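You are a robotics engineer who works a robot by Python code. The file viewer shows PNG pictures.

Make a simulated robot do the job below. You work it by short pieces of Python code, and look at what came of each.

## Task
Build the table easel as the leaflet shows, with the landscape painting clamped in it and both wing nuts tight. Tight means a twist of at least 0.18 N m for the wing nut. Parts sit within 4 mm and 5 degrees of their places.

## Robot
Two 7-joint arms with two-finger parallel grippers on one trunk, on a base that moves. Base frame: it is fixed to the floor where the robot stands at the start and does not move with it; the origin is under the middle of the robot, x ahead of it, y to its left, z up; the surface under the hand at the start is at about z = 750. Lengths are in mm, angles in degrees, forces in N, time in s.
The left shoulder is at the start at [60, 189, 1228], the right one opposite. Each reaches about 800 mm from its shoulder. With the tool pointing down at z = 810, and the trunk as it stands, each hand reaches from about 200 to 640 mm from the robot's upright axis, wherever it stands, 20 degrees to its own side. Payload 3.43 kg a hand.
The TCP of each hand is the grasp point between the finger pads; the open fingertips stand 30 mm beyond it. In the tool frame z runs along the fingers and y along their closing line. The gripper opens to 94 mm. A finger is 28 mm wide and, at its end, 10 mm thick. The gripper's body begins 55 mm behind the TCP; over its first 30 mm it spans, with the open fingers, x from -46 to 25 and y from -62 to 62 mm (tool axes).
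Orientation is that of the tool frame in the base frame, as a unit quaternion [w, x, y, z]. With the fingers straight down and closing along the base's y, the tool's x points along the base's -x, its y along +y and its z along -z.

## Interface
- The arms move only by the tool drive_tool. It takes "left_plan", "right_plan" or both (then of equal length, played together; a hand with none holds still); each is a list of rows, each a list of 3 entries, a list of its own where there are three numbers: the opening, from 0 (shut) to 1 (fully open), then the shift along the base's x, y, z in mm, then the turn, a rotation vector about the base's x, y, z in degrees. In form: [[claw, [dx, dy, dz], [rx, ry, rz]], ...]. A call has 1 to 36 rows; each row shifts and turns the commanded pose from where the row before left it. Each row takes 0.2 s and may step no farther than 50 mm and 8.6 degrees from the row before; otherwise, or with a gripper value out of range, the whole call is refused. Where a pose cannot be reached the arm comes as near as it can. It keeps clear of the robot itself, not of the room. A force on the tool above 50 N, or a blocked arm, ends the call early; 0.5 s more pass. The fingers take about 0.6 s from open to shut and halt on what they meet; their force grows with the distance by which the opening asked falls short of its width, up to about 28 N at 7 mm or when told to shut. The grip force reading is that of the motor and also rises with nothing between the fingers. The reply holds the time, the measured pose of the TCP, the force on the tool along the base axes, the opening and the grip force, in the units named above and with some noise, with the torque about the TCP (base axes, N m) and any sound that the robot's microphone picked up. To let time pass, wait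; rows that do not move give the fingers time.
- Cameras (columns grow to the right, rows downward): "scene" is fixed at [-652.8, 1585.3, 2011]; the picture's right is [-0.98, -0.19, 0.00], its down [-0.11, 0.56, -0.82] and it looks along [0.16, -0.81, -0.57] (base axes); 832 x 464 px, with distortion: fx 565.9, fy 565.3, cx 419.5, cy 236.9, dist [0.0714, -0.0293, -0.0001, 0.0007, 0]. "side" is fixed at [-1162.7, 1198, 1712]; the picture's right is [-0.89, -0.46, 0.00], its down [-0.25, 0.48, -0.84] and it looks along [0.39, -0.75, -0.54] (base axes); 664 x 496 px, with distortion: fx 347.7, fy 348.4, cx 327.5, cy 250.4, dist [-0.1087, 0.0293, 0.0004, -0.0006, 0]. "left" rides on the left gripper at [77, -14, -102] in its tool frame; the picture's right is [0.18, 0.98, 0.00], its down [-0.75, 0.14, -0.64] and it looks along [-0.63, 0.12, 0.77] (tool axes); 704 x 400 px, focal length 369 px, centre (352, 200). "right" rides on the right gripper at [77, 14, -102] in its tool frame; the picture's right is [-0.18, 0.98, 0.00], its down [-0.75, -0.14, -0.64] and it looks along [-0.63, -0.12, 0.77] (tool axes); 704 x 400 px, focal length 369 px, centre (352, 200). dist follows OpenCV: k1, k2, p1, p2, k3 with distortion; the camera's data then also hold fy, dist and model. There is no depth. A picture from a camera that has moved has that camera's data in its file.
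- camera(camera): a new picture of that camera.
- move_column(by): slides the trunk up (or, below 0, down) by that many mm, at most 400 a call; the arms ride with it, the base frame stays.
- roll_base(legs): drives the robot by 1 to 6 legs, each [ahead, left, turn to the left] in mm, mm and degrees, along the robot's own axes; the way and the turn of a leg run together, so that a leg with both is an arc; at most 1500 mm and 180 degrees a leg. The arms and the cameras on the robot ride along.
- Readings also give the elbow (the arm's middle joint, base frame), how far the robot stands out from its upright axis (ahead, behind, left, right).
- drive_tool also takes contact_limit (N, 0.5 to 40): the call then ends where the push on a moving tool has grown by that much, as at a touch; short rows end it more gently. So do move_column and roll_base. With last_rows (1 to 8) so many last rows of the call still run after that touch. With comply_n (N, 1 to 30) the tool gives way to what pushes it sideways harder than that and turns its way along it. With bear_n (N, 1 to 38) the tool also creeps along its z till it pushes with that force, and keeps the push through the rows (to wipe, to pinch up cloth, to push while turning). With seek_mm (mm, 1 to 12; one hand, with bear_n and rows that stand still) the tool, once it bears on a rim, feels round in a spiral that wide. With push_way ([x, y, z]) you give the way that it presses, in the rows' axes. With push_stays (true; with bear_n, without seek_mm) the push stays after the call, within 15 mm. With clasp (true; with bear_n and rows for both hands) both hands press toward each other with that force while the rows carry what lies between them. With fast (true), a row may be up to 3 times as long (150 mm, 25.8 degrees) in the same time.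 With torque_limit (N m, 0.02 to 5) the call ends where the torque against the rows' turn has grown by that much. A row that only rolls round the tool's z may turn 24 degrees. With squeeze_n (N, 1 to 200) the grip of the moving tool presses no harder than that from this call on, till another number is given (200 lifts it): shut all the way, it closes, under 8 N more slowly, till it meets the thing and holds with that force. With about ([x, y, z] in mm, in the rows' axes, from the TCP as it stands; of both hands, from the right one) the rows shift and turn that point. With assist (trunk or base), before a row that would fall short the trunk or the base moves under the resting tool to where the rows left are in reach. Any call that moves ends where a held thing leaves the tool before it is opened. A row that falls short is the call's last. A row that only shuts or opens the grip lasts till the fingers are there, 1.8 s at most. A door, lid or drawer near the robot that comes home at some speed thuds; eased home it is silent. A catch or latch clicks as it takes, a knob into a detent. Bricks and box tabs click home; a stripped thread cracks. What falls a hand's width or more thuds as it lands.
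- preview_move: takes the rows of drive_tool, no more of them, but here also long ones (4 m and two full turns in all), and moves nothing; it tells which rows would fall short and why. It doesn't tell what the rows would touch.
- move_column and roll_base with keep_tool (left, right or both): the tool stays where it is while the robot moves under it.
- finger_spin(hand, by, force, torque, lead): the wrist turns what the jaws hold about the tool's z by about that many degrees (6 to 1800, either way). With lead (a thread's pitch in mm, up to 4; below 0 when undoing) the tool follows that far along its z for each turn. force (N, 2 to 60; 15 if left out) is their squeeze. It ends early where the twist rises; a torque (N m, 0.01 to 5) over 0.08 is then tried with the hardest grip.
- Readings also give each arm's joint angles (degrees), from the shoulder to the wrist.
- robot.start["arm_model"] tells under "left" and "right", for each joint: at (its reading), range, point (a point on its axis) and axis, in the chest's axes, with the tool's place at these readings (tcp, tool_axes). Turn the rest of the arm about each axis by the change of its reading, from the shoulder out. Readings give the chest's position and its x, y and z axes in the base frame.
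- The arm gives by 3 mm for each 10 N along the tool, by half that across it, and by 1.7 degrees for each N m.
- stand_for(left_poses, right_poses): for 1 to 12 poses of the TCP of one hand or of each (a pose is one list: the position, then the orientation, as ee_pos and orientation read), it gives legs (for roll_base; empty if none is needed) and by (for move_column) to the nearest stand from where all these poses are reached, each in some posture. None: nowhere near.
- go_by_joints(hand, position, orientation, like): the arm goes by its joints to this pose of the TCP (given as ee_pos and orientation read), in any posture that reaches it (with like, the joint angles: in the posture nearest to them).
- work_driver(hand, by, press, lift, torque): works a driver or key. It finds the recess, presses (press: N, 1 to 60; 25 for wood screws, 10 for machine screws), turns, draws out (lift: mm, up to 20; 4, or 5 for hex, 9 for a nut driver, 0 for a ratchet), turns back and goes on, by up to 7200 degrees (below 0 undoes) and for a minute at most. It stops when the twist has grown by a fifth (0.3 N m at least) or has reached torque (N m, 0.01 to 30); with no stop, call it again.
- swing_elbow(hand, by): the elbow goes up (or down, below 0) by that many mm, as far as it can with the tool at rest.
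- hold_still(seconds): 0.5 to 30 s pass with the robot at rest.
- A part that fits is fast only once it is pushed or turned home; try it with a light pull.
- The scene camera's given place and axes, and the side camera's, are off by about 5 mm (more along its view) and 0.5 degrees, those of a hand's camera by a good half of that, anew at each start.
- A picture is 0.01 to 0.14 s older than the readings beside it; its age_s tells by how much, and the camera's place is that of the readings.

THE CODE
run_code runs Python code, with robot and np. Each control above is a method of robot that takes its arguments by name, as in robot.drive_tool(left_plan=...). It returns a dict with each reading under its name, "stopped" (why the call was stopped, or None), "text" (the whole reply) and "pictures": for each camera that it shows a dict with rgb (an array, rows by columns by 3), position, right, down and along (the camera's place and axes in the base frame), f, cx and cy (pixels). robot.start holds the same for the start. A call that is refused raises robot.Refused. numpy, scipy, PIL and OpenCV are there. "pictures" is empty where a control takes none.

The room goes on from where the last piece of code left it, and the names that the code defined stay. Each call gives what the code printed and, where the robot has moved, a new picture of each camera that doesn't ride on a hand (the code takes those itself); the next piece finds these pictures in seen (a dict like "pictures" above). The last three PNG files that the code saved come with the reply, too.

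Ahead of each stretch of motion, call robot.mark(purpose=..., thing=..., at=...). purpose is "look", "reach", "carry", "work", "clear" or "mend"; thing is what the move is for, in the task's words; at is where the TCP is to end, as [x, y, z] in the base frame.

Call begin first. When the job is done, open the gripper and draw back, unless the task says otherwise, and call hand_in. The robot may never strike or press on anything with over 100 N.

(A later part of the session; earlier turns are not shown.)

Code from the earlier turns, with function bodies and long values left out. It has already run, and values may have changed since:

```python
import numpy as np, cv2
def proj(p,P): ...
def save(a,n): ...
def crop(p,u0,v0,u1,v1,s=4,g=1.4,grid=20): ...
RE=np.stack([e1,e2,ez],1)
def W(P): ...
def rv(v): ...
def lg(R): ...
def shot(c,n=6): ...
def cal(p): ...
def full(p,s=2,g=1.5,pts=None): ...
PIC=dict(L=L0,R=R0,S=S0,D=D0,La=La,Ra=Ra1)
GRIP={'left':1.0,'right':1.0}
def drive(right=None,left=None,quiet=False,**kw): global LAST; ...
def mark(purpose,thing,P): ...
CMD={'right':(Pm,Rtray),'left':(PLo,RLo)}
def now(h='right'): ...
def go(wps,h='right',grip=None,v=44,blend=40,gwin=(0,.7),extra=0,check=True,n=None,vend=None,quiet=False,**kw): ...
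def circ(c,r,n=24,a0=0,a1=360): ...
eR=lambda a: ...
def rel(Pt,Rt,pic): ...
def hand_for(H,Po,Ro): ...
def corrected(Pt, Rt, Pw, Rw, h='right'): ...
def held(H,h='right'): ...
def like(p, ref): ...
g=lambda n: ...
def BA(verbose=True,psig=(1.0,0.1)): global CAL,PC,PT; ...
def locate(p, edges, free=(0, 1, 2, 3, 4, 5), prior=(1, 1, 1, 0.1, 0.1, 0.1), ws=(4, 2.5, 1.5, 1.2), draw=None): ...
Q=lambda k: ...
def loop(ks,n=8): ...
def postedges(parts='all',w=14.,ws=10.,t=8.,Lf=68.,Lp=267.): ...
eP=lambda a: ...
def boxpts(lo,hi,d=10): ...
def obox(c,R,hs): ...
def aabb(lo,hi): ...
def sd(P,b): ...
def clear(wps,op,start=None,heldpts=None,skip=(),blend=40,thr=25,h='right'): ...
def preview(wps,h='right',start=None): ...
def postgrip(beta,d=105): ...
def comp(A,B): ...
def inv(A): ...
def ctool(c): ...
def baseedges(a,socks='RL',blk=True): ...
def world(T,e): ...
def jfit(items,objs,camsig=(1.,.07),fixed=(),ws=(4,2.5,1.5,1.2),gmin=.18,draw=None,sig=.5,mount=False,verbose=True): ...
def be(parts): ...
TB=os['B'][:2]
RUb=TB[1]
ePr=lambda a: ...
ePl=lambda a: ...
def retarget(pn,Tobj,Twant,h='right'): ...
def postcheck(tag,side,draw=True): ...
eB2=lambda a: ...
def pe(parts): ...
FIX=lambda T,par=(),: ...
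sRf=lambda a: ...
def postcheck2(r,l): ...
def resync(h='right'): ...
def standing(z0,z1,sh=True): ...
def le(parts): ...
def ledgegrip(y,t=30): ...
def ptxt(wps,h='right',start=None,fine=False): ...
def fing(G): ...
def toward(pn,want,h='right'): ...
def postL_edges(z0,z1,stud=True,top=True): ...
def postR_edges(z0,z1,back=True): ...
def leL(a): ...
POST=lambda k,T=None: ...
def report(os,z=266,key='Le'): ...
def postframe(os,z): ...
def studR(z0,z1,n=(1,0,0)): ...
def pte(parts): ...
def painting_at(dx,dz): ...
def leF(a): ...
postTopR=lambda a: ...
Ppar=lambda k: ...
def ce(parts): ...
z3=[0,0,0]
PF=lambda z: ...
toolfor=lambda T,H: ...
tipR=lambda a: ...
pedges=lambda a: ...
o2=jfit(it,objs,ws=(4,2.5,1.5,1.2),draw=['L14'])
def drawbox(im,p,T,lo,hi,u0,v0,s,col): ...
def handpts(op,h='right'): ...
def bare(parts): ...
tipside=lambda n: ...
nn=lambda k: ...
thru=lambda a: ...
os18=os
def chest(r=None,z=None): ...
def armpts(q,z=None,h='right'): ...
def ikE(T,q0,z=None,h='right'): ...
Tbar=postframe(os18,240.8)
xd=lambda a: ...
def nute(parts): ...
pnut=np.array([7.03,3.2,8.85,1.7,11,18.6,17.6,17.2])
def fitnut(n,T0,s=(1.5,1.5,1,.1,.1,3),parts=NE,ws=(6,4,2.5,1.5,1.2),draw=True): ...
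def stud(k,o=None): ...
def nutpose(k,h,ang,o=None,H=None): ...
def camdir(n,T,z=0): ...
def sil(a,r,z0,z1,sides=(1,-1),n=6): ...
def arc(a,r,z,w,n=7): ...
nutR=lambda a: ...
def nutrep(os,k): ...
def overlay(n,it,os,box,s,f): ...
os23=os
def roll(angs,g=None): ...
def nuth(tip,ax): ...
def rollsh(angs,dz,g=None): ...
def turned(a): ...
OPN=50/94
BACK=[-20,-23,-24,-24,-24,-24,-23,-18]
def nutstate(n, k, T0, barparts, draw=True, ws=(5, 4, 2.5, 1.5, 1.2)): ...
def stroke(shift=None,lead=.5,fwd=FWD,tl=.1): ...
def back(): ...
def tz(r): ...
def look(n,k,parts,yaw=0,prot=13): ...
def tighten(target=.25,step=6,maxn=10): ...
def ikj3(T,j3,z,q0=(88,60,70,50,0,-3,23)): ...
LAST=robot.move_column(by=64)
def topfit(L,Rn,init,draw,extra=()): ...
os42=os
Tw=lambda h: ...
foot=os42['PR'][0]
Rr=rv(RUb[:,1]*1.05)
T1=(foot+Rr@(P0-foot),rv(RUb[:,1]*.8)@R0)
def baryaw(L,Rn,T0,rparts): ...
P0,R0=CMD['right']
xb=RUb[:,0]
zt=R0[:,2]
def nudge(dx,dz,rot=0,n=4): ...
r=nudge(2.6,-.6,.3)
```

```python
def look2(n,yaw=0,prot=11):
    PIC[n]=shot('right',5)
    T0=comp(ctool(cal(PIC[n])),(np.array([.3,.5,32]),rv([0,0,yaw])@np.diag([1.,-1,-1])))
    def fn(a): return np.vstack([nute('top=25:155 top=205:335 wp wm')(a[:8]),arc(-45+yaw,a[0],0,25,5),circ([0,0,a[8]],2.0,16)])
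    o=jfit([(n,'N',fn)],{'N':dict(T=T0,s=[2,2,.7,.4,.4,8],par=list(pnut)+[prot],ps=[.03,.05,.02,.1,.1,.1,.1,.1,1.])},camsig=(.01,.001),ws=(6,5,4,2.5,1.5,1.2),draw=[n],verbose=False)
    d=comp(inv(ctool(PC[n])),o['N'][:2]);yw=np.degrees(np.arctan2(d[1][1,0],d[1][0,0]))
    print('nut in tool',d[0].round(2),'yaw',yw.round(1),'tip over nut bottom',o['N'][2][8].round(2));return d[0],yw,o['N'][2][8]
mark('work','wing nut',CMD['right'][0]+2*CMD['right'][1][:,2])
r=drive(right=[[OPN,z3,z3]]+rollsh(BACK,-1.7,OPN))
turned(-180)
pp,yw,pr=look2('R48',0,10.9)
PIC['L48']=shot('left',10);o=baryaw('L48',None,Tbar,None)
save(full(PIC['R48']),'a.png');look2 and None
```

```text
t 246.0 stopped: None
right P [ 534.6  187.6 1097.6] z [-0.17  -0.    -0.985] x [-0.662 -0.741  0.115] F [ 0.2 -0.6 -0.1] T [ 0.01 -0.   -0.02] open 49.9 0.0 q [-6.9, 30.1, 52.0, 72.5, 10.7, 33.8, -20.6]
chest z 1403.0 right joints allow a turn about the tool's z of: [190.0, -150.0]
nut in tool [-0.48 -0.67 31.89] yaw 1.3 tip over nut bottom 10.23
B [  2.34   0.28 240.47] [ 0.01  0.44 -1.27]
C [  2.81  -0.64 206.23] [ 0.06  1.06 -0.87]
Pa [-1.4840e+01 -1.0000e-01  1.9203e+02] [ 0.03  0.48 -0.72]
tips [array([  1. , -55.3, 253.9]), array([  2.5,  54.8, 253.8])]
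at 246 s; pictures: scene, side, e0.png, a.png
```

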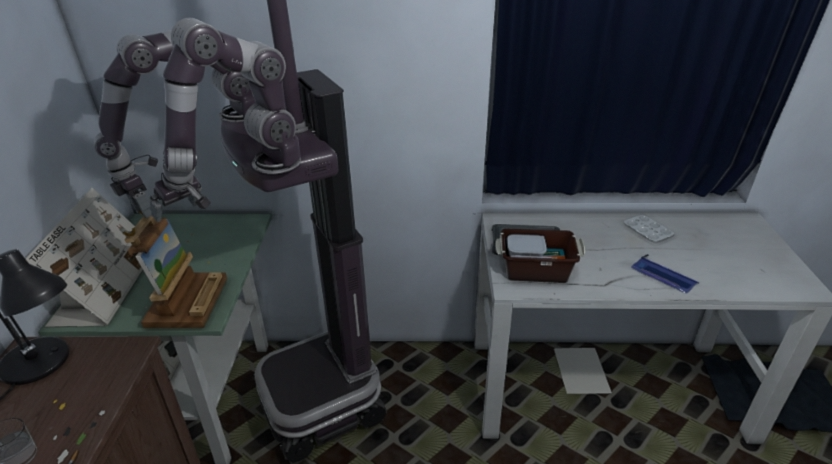

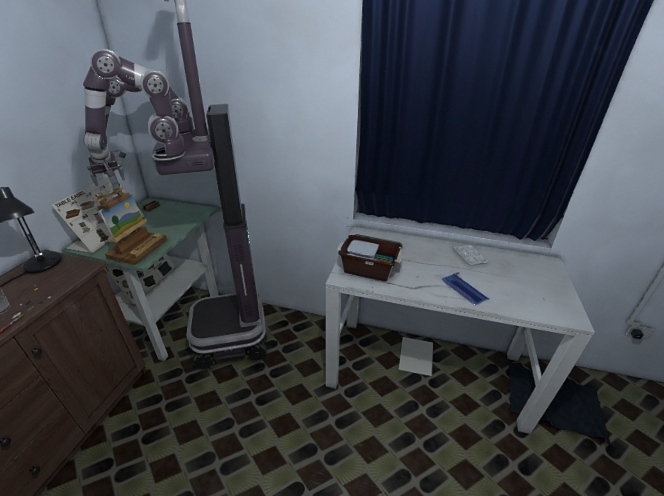

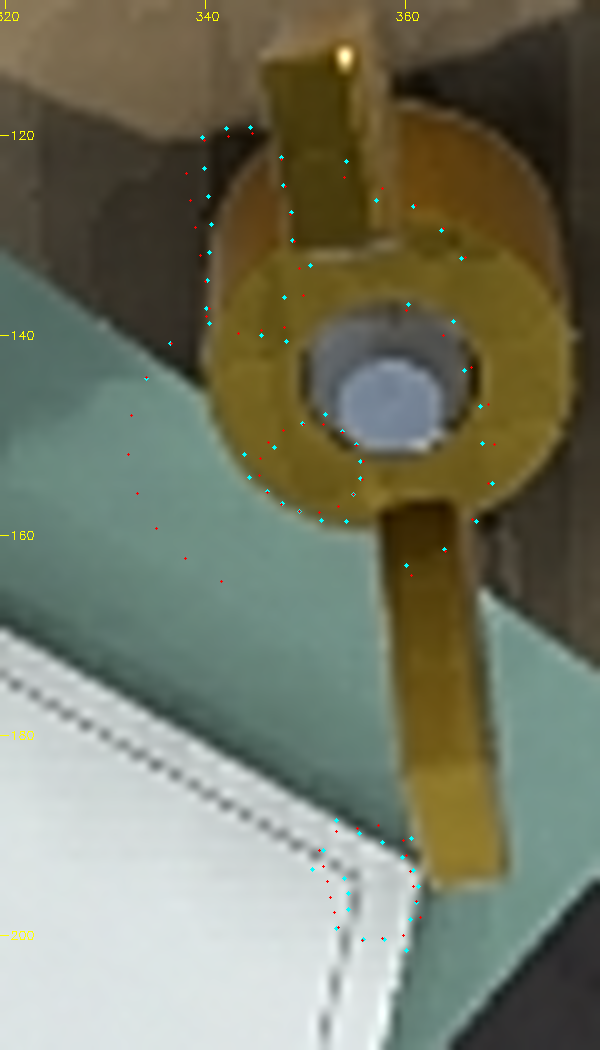

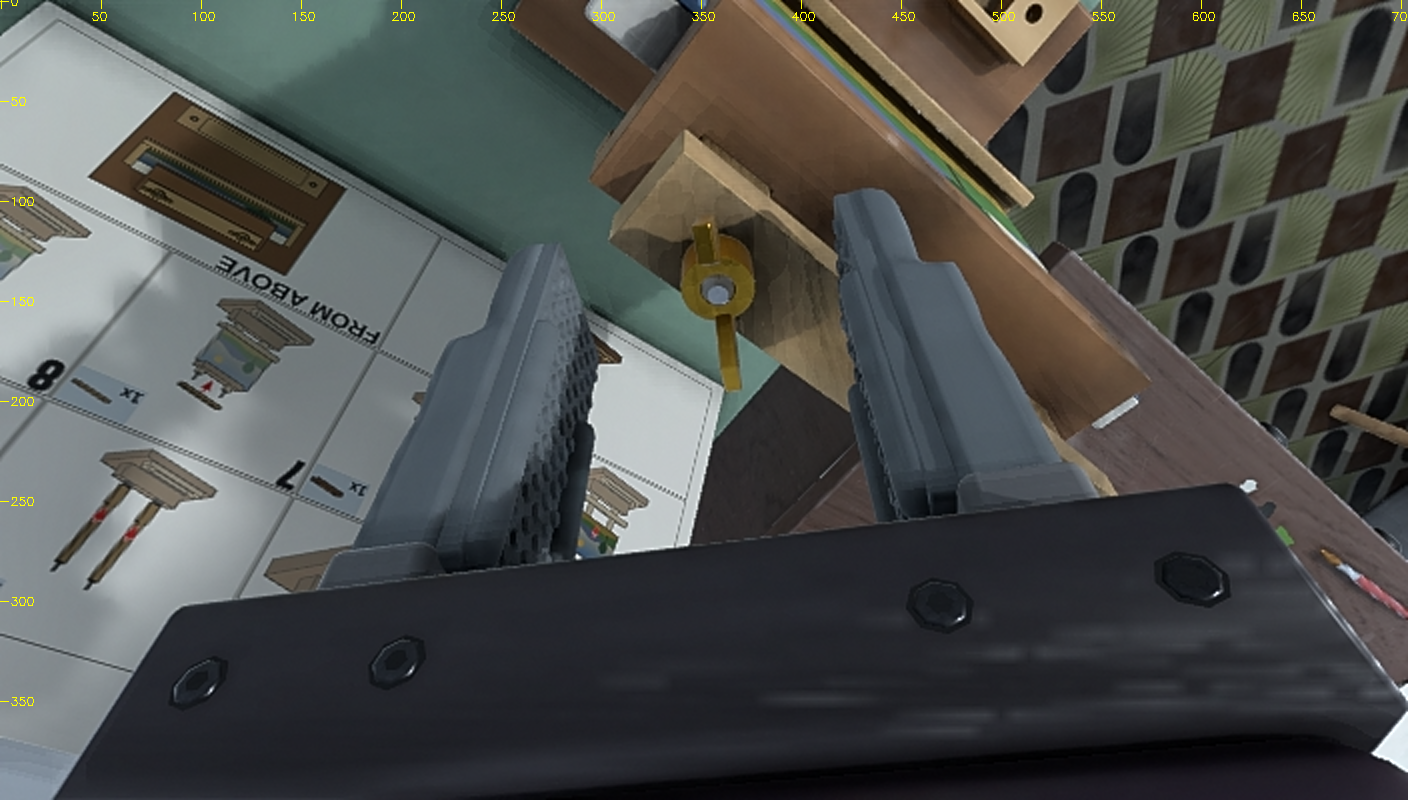

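```python
def look2(n,yaw=0,prot=11,take=True):
    if take: PIC[n]=shot('right',5)
    best=None
    def fn(a): return np.vstack([nute('top=25:155 top=205:335 wp wm')(a[:8]),arc(-45+yaw,a[0],0,25,5),circ([0,0,a[8]],2.0,16)])
    # coarse search on a brass mask
    im=PIC[n]['rgb'];m=cv2.GaussianBlur((((im[...,0]+im[...,1])/2-im[...,2])/(im.sum(2)/3+8)>.85).astype(np.float32),(0,0),.7)
    c=cal(PIC[n]);Tt=ctool(c);ri=circ([0,0,8.85],6,24)[:,:3];ro=circ([0,0,8.85],8,24,60,300)[:,:3];hole=circ([0,0,8.85],2.6,12)[:,:3]
    def sc(T,pts): uv=proj(c,(T[0]+pts@T[1].T)@RE.T).round().astype(int);return m[uv[:,1],uv[:,0]].mean()
    for dx in np.arange(-4,4.1,.5):
        for dy in np.arange(-4,4.1,.5):
            T=comp(Tt,(np.array([dx,dy,32]),np.diag([1.,-1,-1])));s=sc(T,ri)-sc(T,ro)-sc(T,hole)
            if best is None or s>best[0]: best=(s,dx,dy)
    T0=comp(Tt,(np.array([best[1],best[2],32]),rv([0,0,yaw])@np.diag([1.,-1,-1])))
    o=jfit([(n,'N',fn)],{'N':dict(T=T0,s=[2,2,.7,.4,.4,8],par=list(pnut)+[prot],ps=[.03,.05,.02,.1,.1,.1,.1,.1,1.])},camsig=(.01,.001),ws=(4,2.5,1.5,1.2),draw=[n],verbose=False)
    d=comp(inv(ctool(PC[n])),o['N'][:2]);yw=np.degrees(np.arctan2(d[1][1,0],d[1][0,0]))
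    print(n,'coarse',np.round(best,2),'nut in tool',d[0].round(2),'yaw',yw.round(1),'tip over nut bottom',o['N'][2][8].round(2));return d[0],yw,o['N'][2][8]
look2('R28',0,11.3,False);look2('R37',-13,14,False)
pp,yw,pr=look2('R48',0,10.9,False)
```

```text
R28 coarse [0.18 2.   0.  ] nut in tool [ 0.35 -0.28 31.26] yaw -2.5 tip over nut bottom 7.16
R37 coarse [ 0.19  3.   -1.  ] nut in tool [ 3.2  -0.61 31.32] yaw -13.6 tip over nut bottom 12.71
R48 coarse [0.08 3.5  3.5 ] nut in tool [ 2.28  2.91 31.56] yaw -1.0 tip over nut bottom 10.93
at 246 s; pictures: e0.png
```

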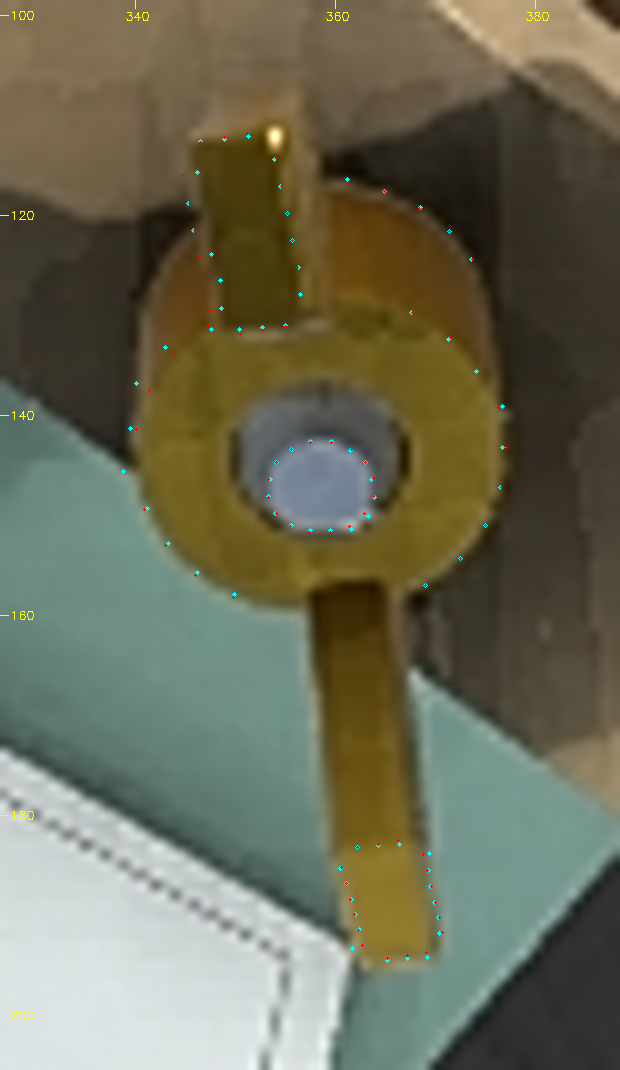

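```python
def look2(n,yaw=0,prot=11,xy=(.7,.9)):
    PIC[n]=shot('right',5)
    def fn(a): return np.vstack([nute('top=25:155 top=205:335 wp wm')(a[:8]),arc(-45+yaw,a[0],0,25,5),circ([0,0,a[8]],2.0,16)])
    T0=comp(ctool(cal(PIC[n])),(np.array([*xy,32]),rv([0,0,yaw])@np.diag([1.,-1,-1])))
    o=jfit([(n,'N',fn)],{'N':dict(T=T0,s=[2,2,.7,.4,.4,8],par=list(pnut)+[prot],ps=[.03,.05,.02,.1,.1,.1,.1,.1,1.])},camsig=(.01,.001),ws=(5,4,2.5,1.5,1.2),draw=[n],verbose=False)
    d=comp(inv(ctool(PC[n])),o['N'][:2]);yw=np.degrees(np.arctan2(d[1][1,0],d[1][0,0]))
    print(n,'nut in tool',d[0].round(2),'yaw',yw.round(1),'tip over nut bottom',o['N'][2][8].round(2));return d[0],yw,o['N'][2][8]
SH=4/94;sh=[1.3,2.0,-.2];pr=10.93;yw=-1
for i,n in enumerate(('R49','R50','R51','R52')):
    r=stroke(sh,lead=.45);sh=None
    if r['stopped'] is not None: break
    back();pp,yw,pr=look2(n,yw-1.5,pr+.5)
    if np.hypot(pp[0]-.7,pp[1]-.8)>1.6 or abs(yw)>12: break
save(crop(shot('right',3),260,70,450,225,6,1.7),'c.png')
```

```text
t 249.1 stopped: None
right P [ 529.6  187.9 1094.9] z [-0.183 -0.004 -0.983] x [ 0.667  0.734 -0.127] F [1.  1.  3.8] T [ 0.02 -0.    0.05] open 13.0 24.6 q [-7.2, 34.0, 42.8, 80.2, 11.5, 32.0, 159.3]
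chest z 1399.4 right joints allow a turn about the tool's z of: [10.0, -330.0]
R49 nut in tool [ 0.91  1.29 31.53] yaw -1.4 tip over nut bottom 11.54
t 254.2 stopped: None
right P [ 531.4  187.4 1095.5] z [-0.183 -0.004 -0.983] x [ 0.665  0.736 -0.127] F [0.5 0.5 2.1] T [ 0.03 -0.04  0.02] open 12.9 26.8 q [-7.1, 34.0, 42.3, 80.4, 11.5, 32.4, 159.0]
chest z 1396.7 right joints allow a turn about the tool's z of: [10.0, -330.0]
R50 nut in tool [-0.35 -0.06 31.01] yaw -2.2 tip over nut bottom 11.85
t 259.2 stopped: None
right P [ 531.5  188.2 1094.3] z [-0.184 -0.002 -0.983] x [ 0.667  0.734 -0.126] F [-1.   0.1  0.7] T [0.05 0.03 0.02] open 13.0 24.5 q [-7.1, 34.2, 40.8, 82.0, 11.7, 31.9, 159.0]
chest z 1393.5 right joints allow a turn about the tool's z of: [10.0, -330.0]
R51 nut in tool [ 1.14  0.16 31.41] yaw -3.7 tip over nut bottom 12.4
t 264.4 stopped: None
right P [ 531.1  188.7 1094.5] z [-0.185 -0.007 -0.983] x [ 0.661  0.739 -0.129] F [0.1 0.1 2.7] T [ 0.07 -0.02 -0.02] open 12.8 24.5 q [-7.2, 35.4, 39.6, 82.3, 11.4, 32.0, 159.0]
chest z 1394.4 right joints allow a turn about the tool's z of: [10.0, -330.0]
R52 nut in tool [-0.14  0.21 30.99] yaw -5.5 tip over nut bottom 13.0
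at 267 s; pictures: scene, side, e0.png, c.png
```

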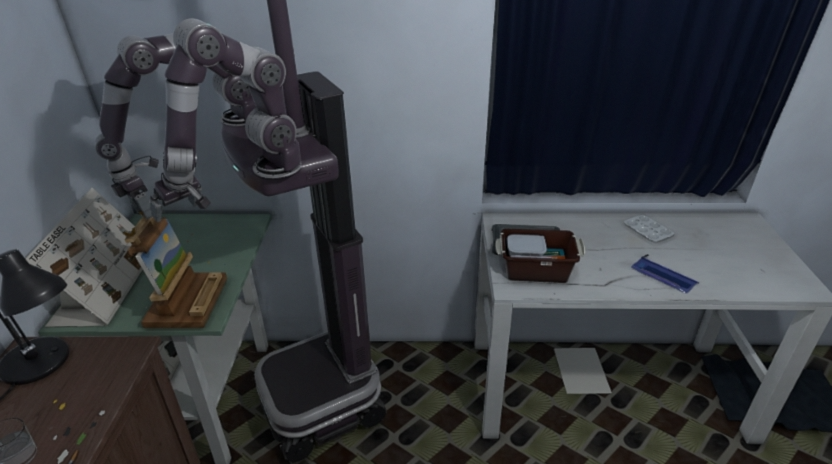

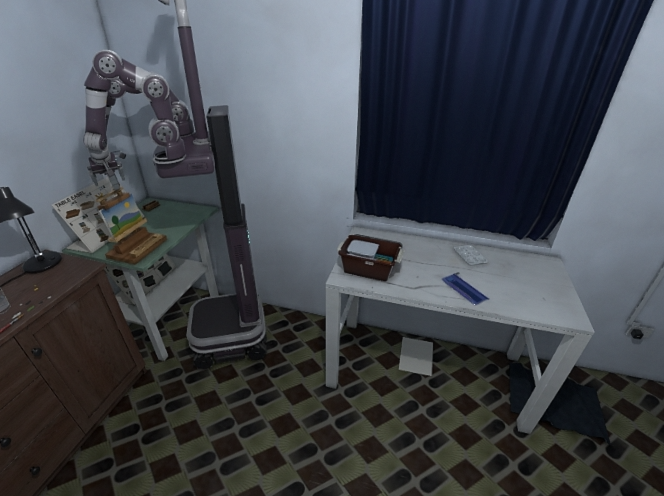

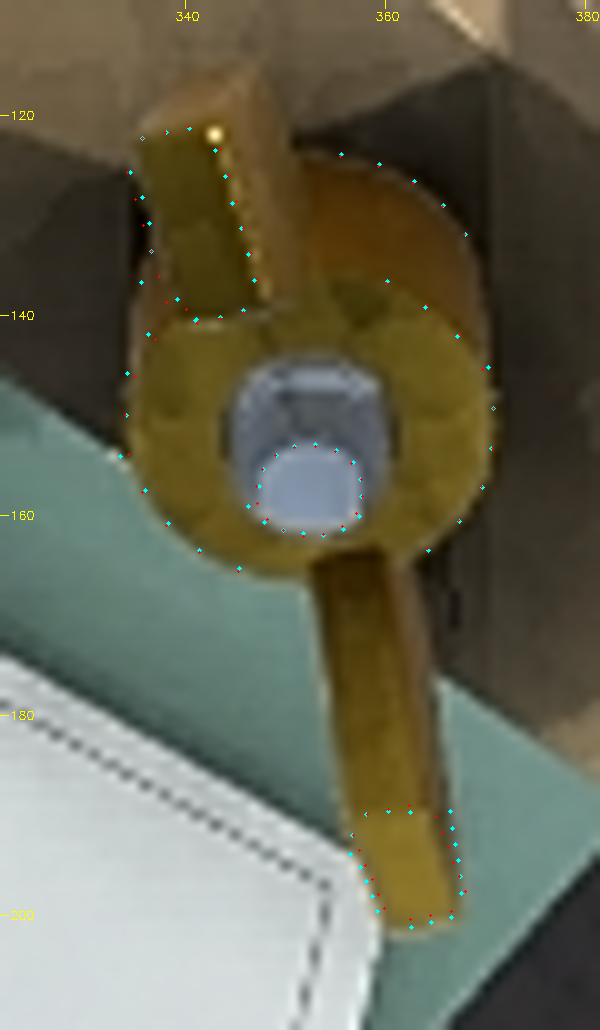

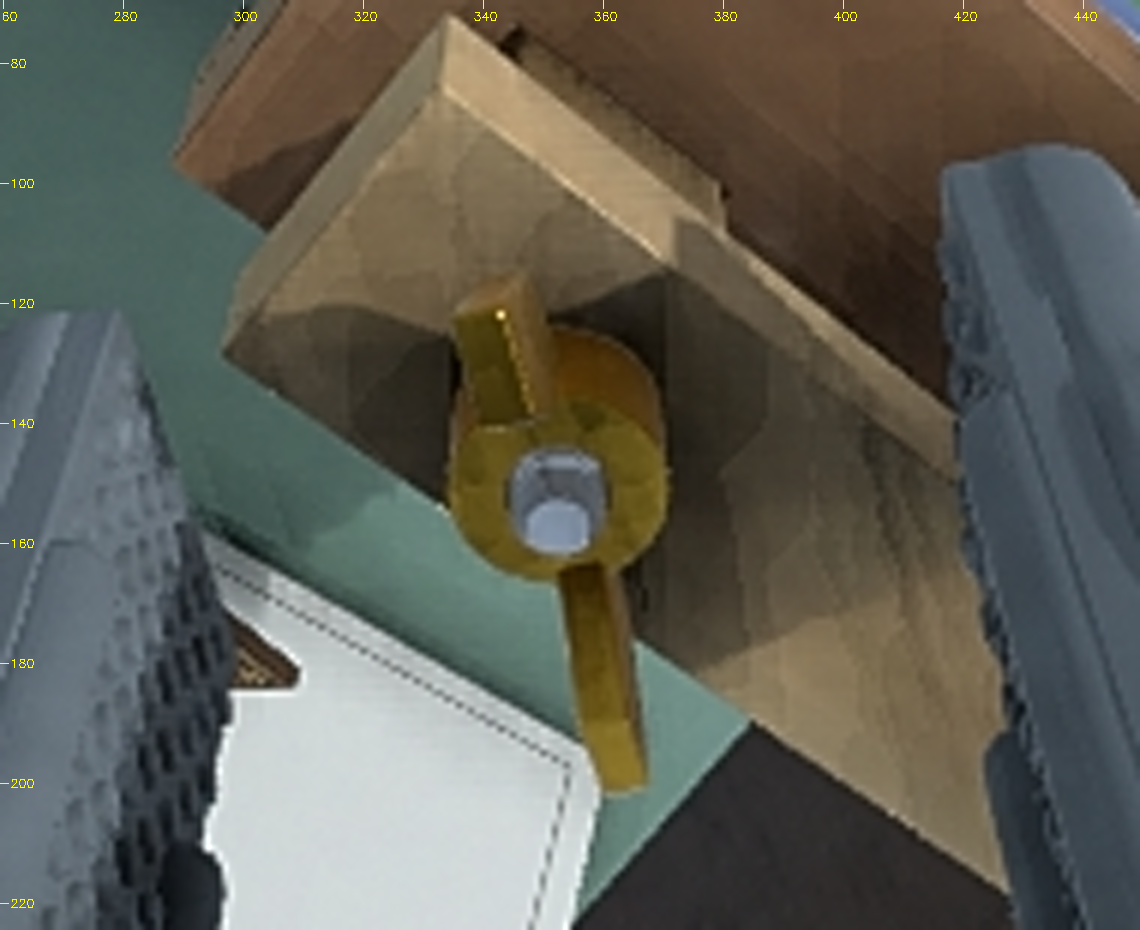

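```python
r=stroke([-.7,-.7,-.7],lead=.4)
if r['stopped'] is None:
    back();pp,yw,pr=look2('R53',yw-1.5,pr+.5)
    SH=0.
    r=stroke(None,lead=.35,fwd=[8]+[12]*14+[8],tl=.14);print('twist',-tz(r))
save(crop(shot('right',3),260,70,450,225,6,1.7),'c.png')
```

```text
t 269.7 stopped: None
right P [ 532.2  188.3 1093.6] z [-0.182 -0.008 -0.983] x [ 0.66   0.74  -0.129] F [ 0.4  0.2 -0.1] T [ 0.04  0.01 -0.02] open 13.0 22.6 q [-7.3, 35.3, 38.1, 83.8, 11.3, 31.9, 159.1]
chest z 1390.5 right joints allow a turn about the tool's z of: [10.0, -330.0]
R53 nut in tool [ 0.18  0.63 31.34] yaw -8.5 tip over nut bottom 13.43
t 276.9 stopped: None
right P [ 532.6  188.1 1093.6] z [-0.183 -0.006 -0.983] x [ 0.71   0.691 -0.137] F [-0.4  0.7  0.1] T [-0.06  0.04  0.05] open 12.4 27.7 q [-7.1, 35.2, 37.0, 84.8, 11.4, 32.1, 162.9]
chest z 1386.4 right joints allow a turn about the tool's z of: [10.0, -330.0]
twist 0.038
at 277 s; pictures: scene, side, e0.png, c.png
```

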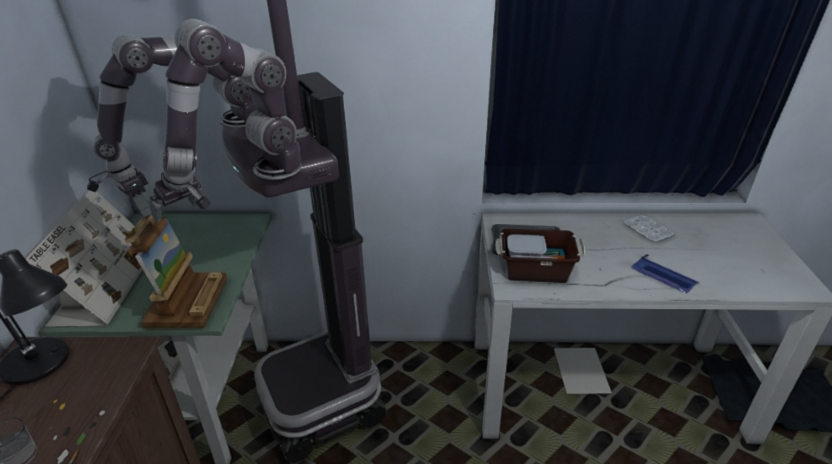

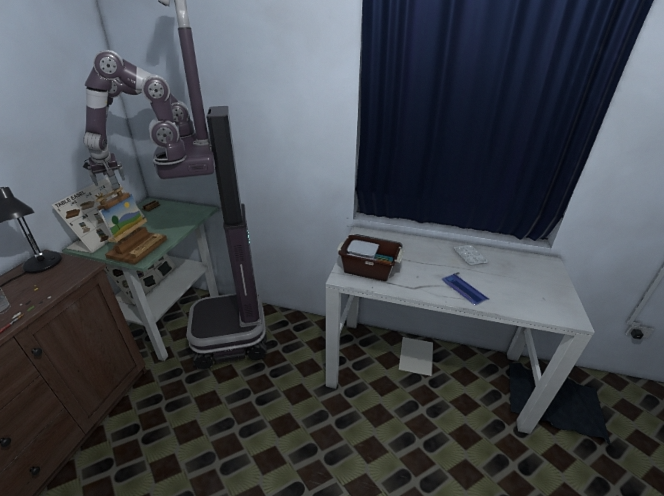

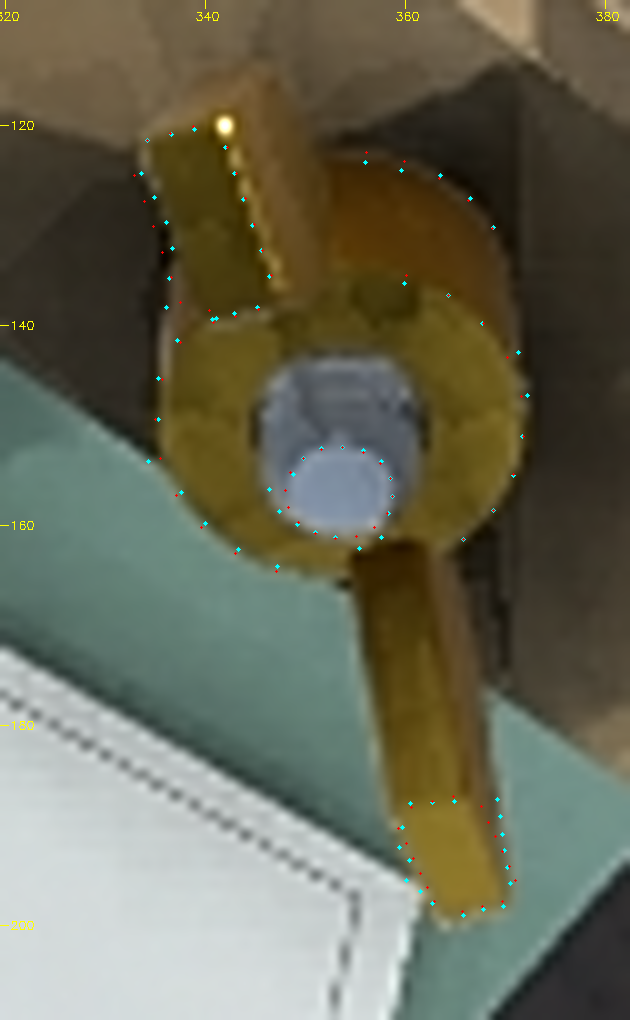

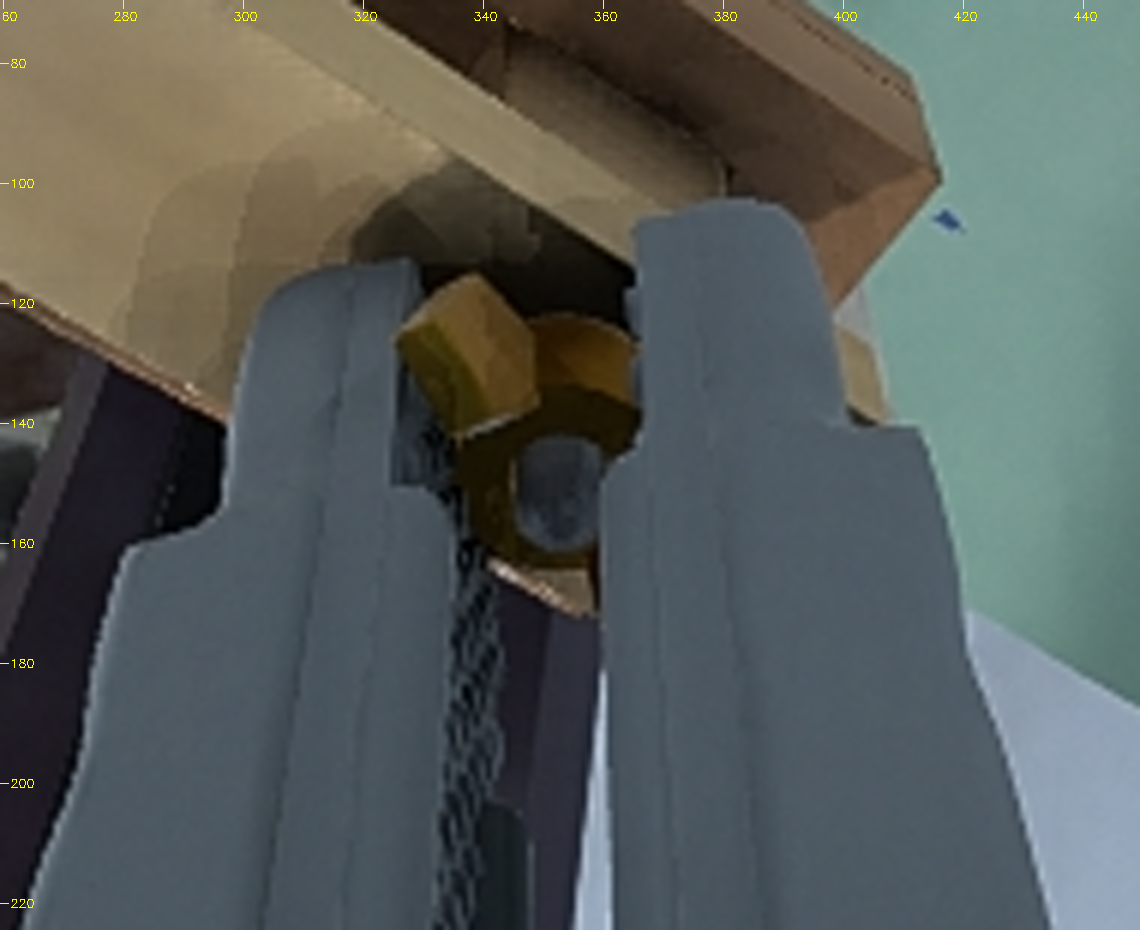

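```python
r=drive(right=[[OPN,z3,z3]]+rollsh([-22,-24,-24,-24,-24,-24,-24,-22],-.2,OPN),quiet=True);print('free',-tz(r))
pp,yw,pr=look2('R54',-11,13.9)
r=stroke(None,lead=.15,fwd=[6]+[9]*9+[5],tl=.3);print('twist',-tz(r))
if r['stopped'] is None and -tz(r)<.26: r=tighten(.26,21,4)
PIC['R55']=shot('right',5);PIC['L55']=shot('left',10)
save(crop(PIC['R55'],260,70,450,225,6,1.7),'c.png');save(crop(PIC['L55'],265,40,445,180,6,1.5),'b.png')
o=baryaw('L55',None,Tbar,None)
```

```text
free 0.014
R54 nut in tool [ 0.39  0.8  31.81] yaw -10.5 tip over nut bottom 13.88
t 282.3 stopped: None
right P [ 531.8  188.4 1093.8] z [-0.175 -0.007 -0.984] x [-0.754  0.644  0.13 ] F [-0.9 -0.4  0.1] T [ 0.02 -0.04  0.06] open 12.1 27.9 q [-7.3, 33.5, 39.9, 83.0, 10.8, 32.3, 67.4]
chest z 1386.4 right joints allow a turn about the tool's z of: [100.0, -240.0]
twist 0.063
twist 0.095 j7 88.5 F [-0.5 -0.4  1.3] open 12.1 27.6 None []
twist 0.118 j7 109.3 F [-0.1 -0.4  0.2] open 12.1 27.5 None []
twist 0.151 j7 130.0 F [-0.3 -0.1 -0.6] open 12.1 28.2 None []
twist 0.205 j7 150.3 F [-0.7 -0.4  0.2] open 12.1 28.0 None []
B [  2.25   0.37 240.42] [-0.    0.42 -1.2 ]
C [  3.05  -0.78 206.26] [ 0.05  1.04 -0.07]
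Pa [-1.4390e+01  1.0000e-02  1.9203e+02] [ 0.03  0.48 -0.68]
tips [array([  1.3, -55. , 253.9]), array([  2.5,  54.7, 253.8])]
at 286 s; pictures: scene, side, e0.png, c.png, b.png
```

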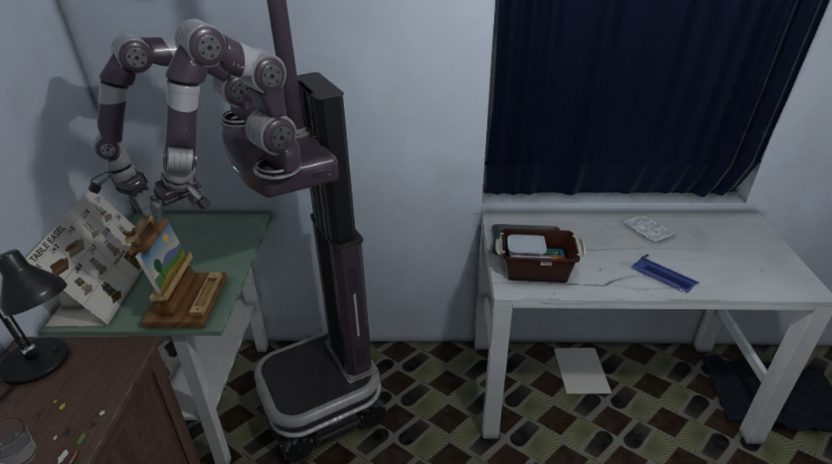

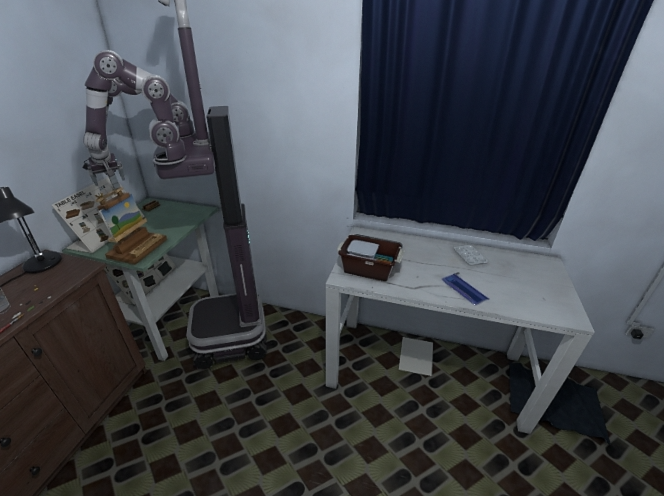

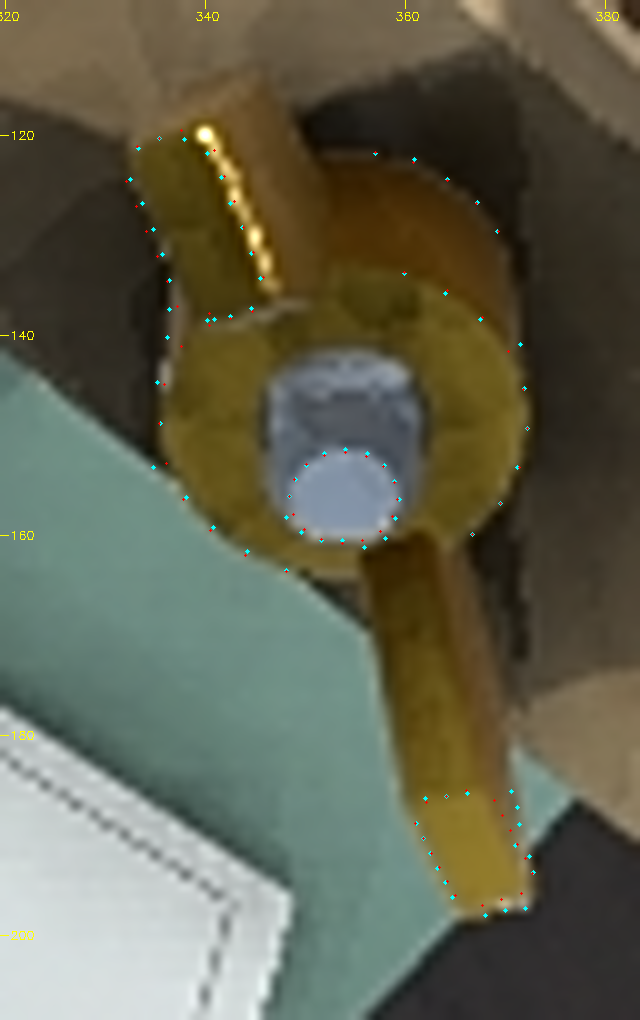

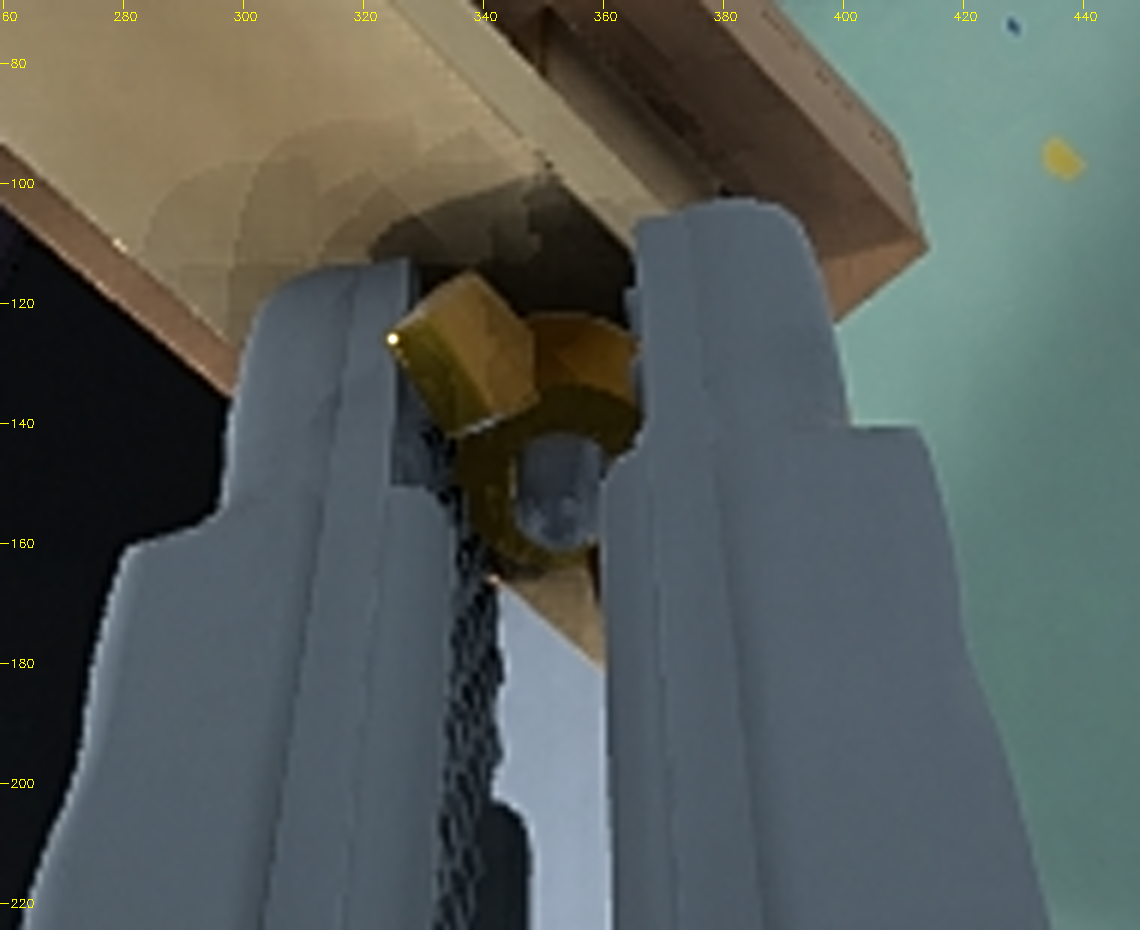

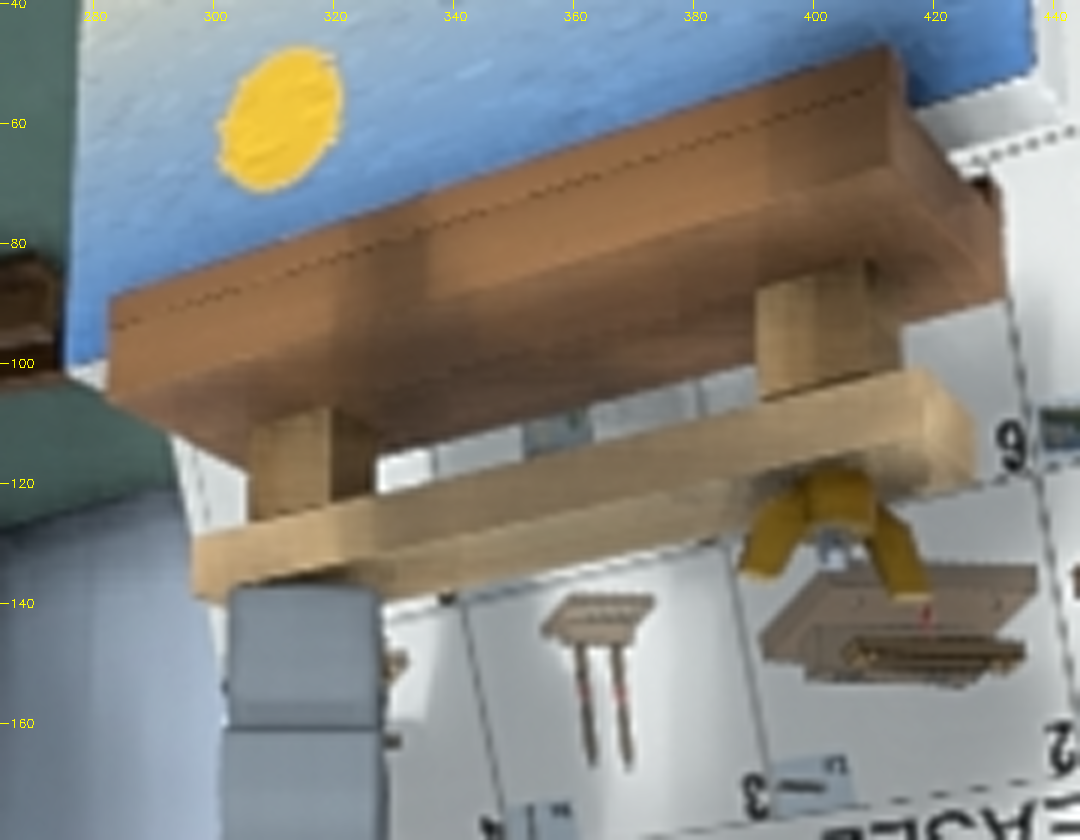

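```python
r=drive(right=[[OPN,z3,z3]]+rollsh([-21,-24,-24,-24,-24,-24,-24,-20],-.1,OPN),quiet=True);print('free',-tz(r))
pp,yw,pr=look2('R56',-14,14.3)
r=stroke(None,lead=.1,fwd=[5,8,8,8,8,7,4],tl=.36);print('twist',-tz(r))
if r['stopped'] is None and -tz(r)<.25: r=tighten(.25,12,2)
PIC['R57']=shot('right',5);PIC['L57']=shot('left',10)
save(crop(PIC['R57'],260,70,450,225,6,1.7),'c.png');save(crop(PIC['L57'],265,40,445,180,6,1.5),'b.png')
o=baryaw('L57',None,Tbar,None);print(LAST['text'].split('chest axes')[1])
```

```text
free -0.001
R56 nut in tool [ 1.43  1.19 31.8 ] yaw -13.3 tip over nut bottom 14.07
t 292.3 stopped: None
right P [ 532.1  187.6 1093.1] z [-0.173 -0.005 -0.985] x [-0.96  -0.224  0.17 ] F [-0.1  0.5 -0.1] T [ 0.   -0.08  0.22] open 12.5 28.0 q [-7.3, 31.0, 43.1, 81.4, 10.5, 33.0, 14.7]
chest z 1382.4 right joints allow a turn about the tool's z of: [150.0, -190.0]
twist 0.217
twist 0.326 j7 26.5 F [-1.7  0.  -0.5] open 12.5 27.7 None []
B [  2.21   0.43 240.45] [ 0.03  0.46 -1.  ]
C [  2.95  -0.84 206.26] [0.05 1.04 0.01]
Pa [-1.4170e+01 -3.0000e-02  1.9205e+02] [ 0.01  0.54 -0.65]
tips [array([  1.5, -55. , 253.9]), array([  2.5,  54.8, 253.8])]
: [[0.7615, 0.6481, -0.0013], [-0.6481, 0.7615, -0.0003], [0.0008, 0.001, 1.0]]
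at 293 s; pictures: scene, side, e0.png, c.png, b.png
```

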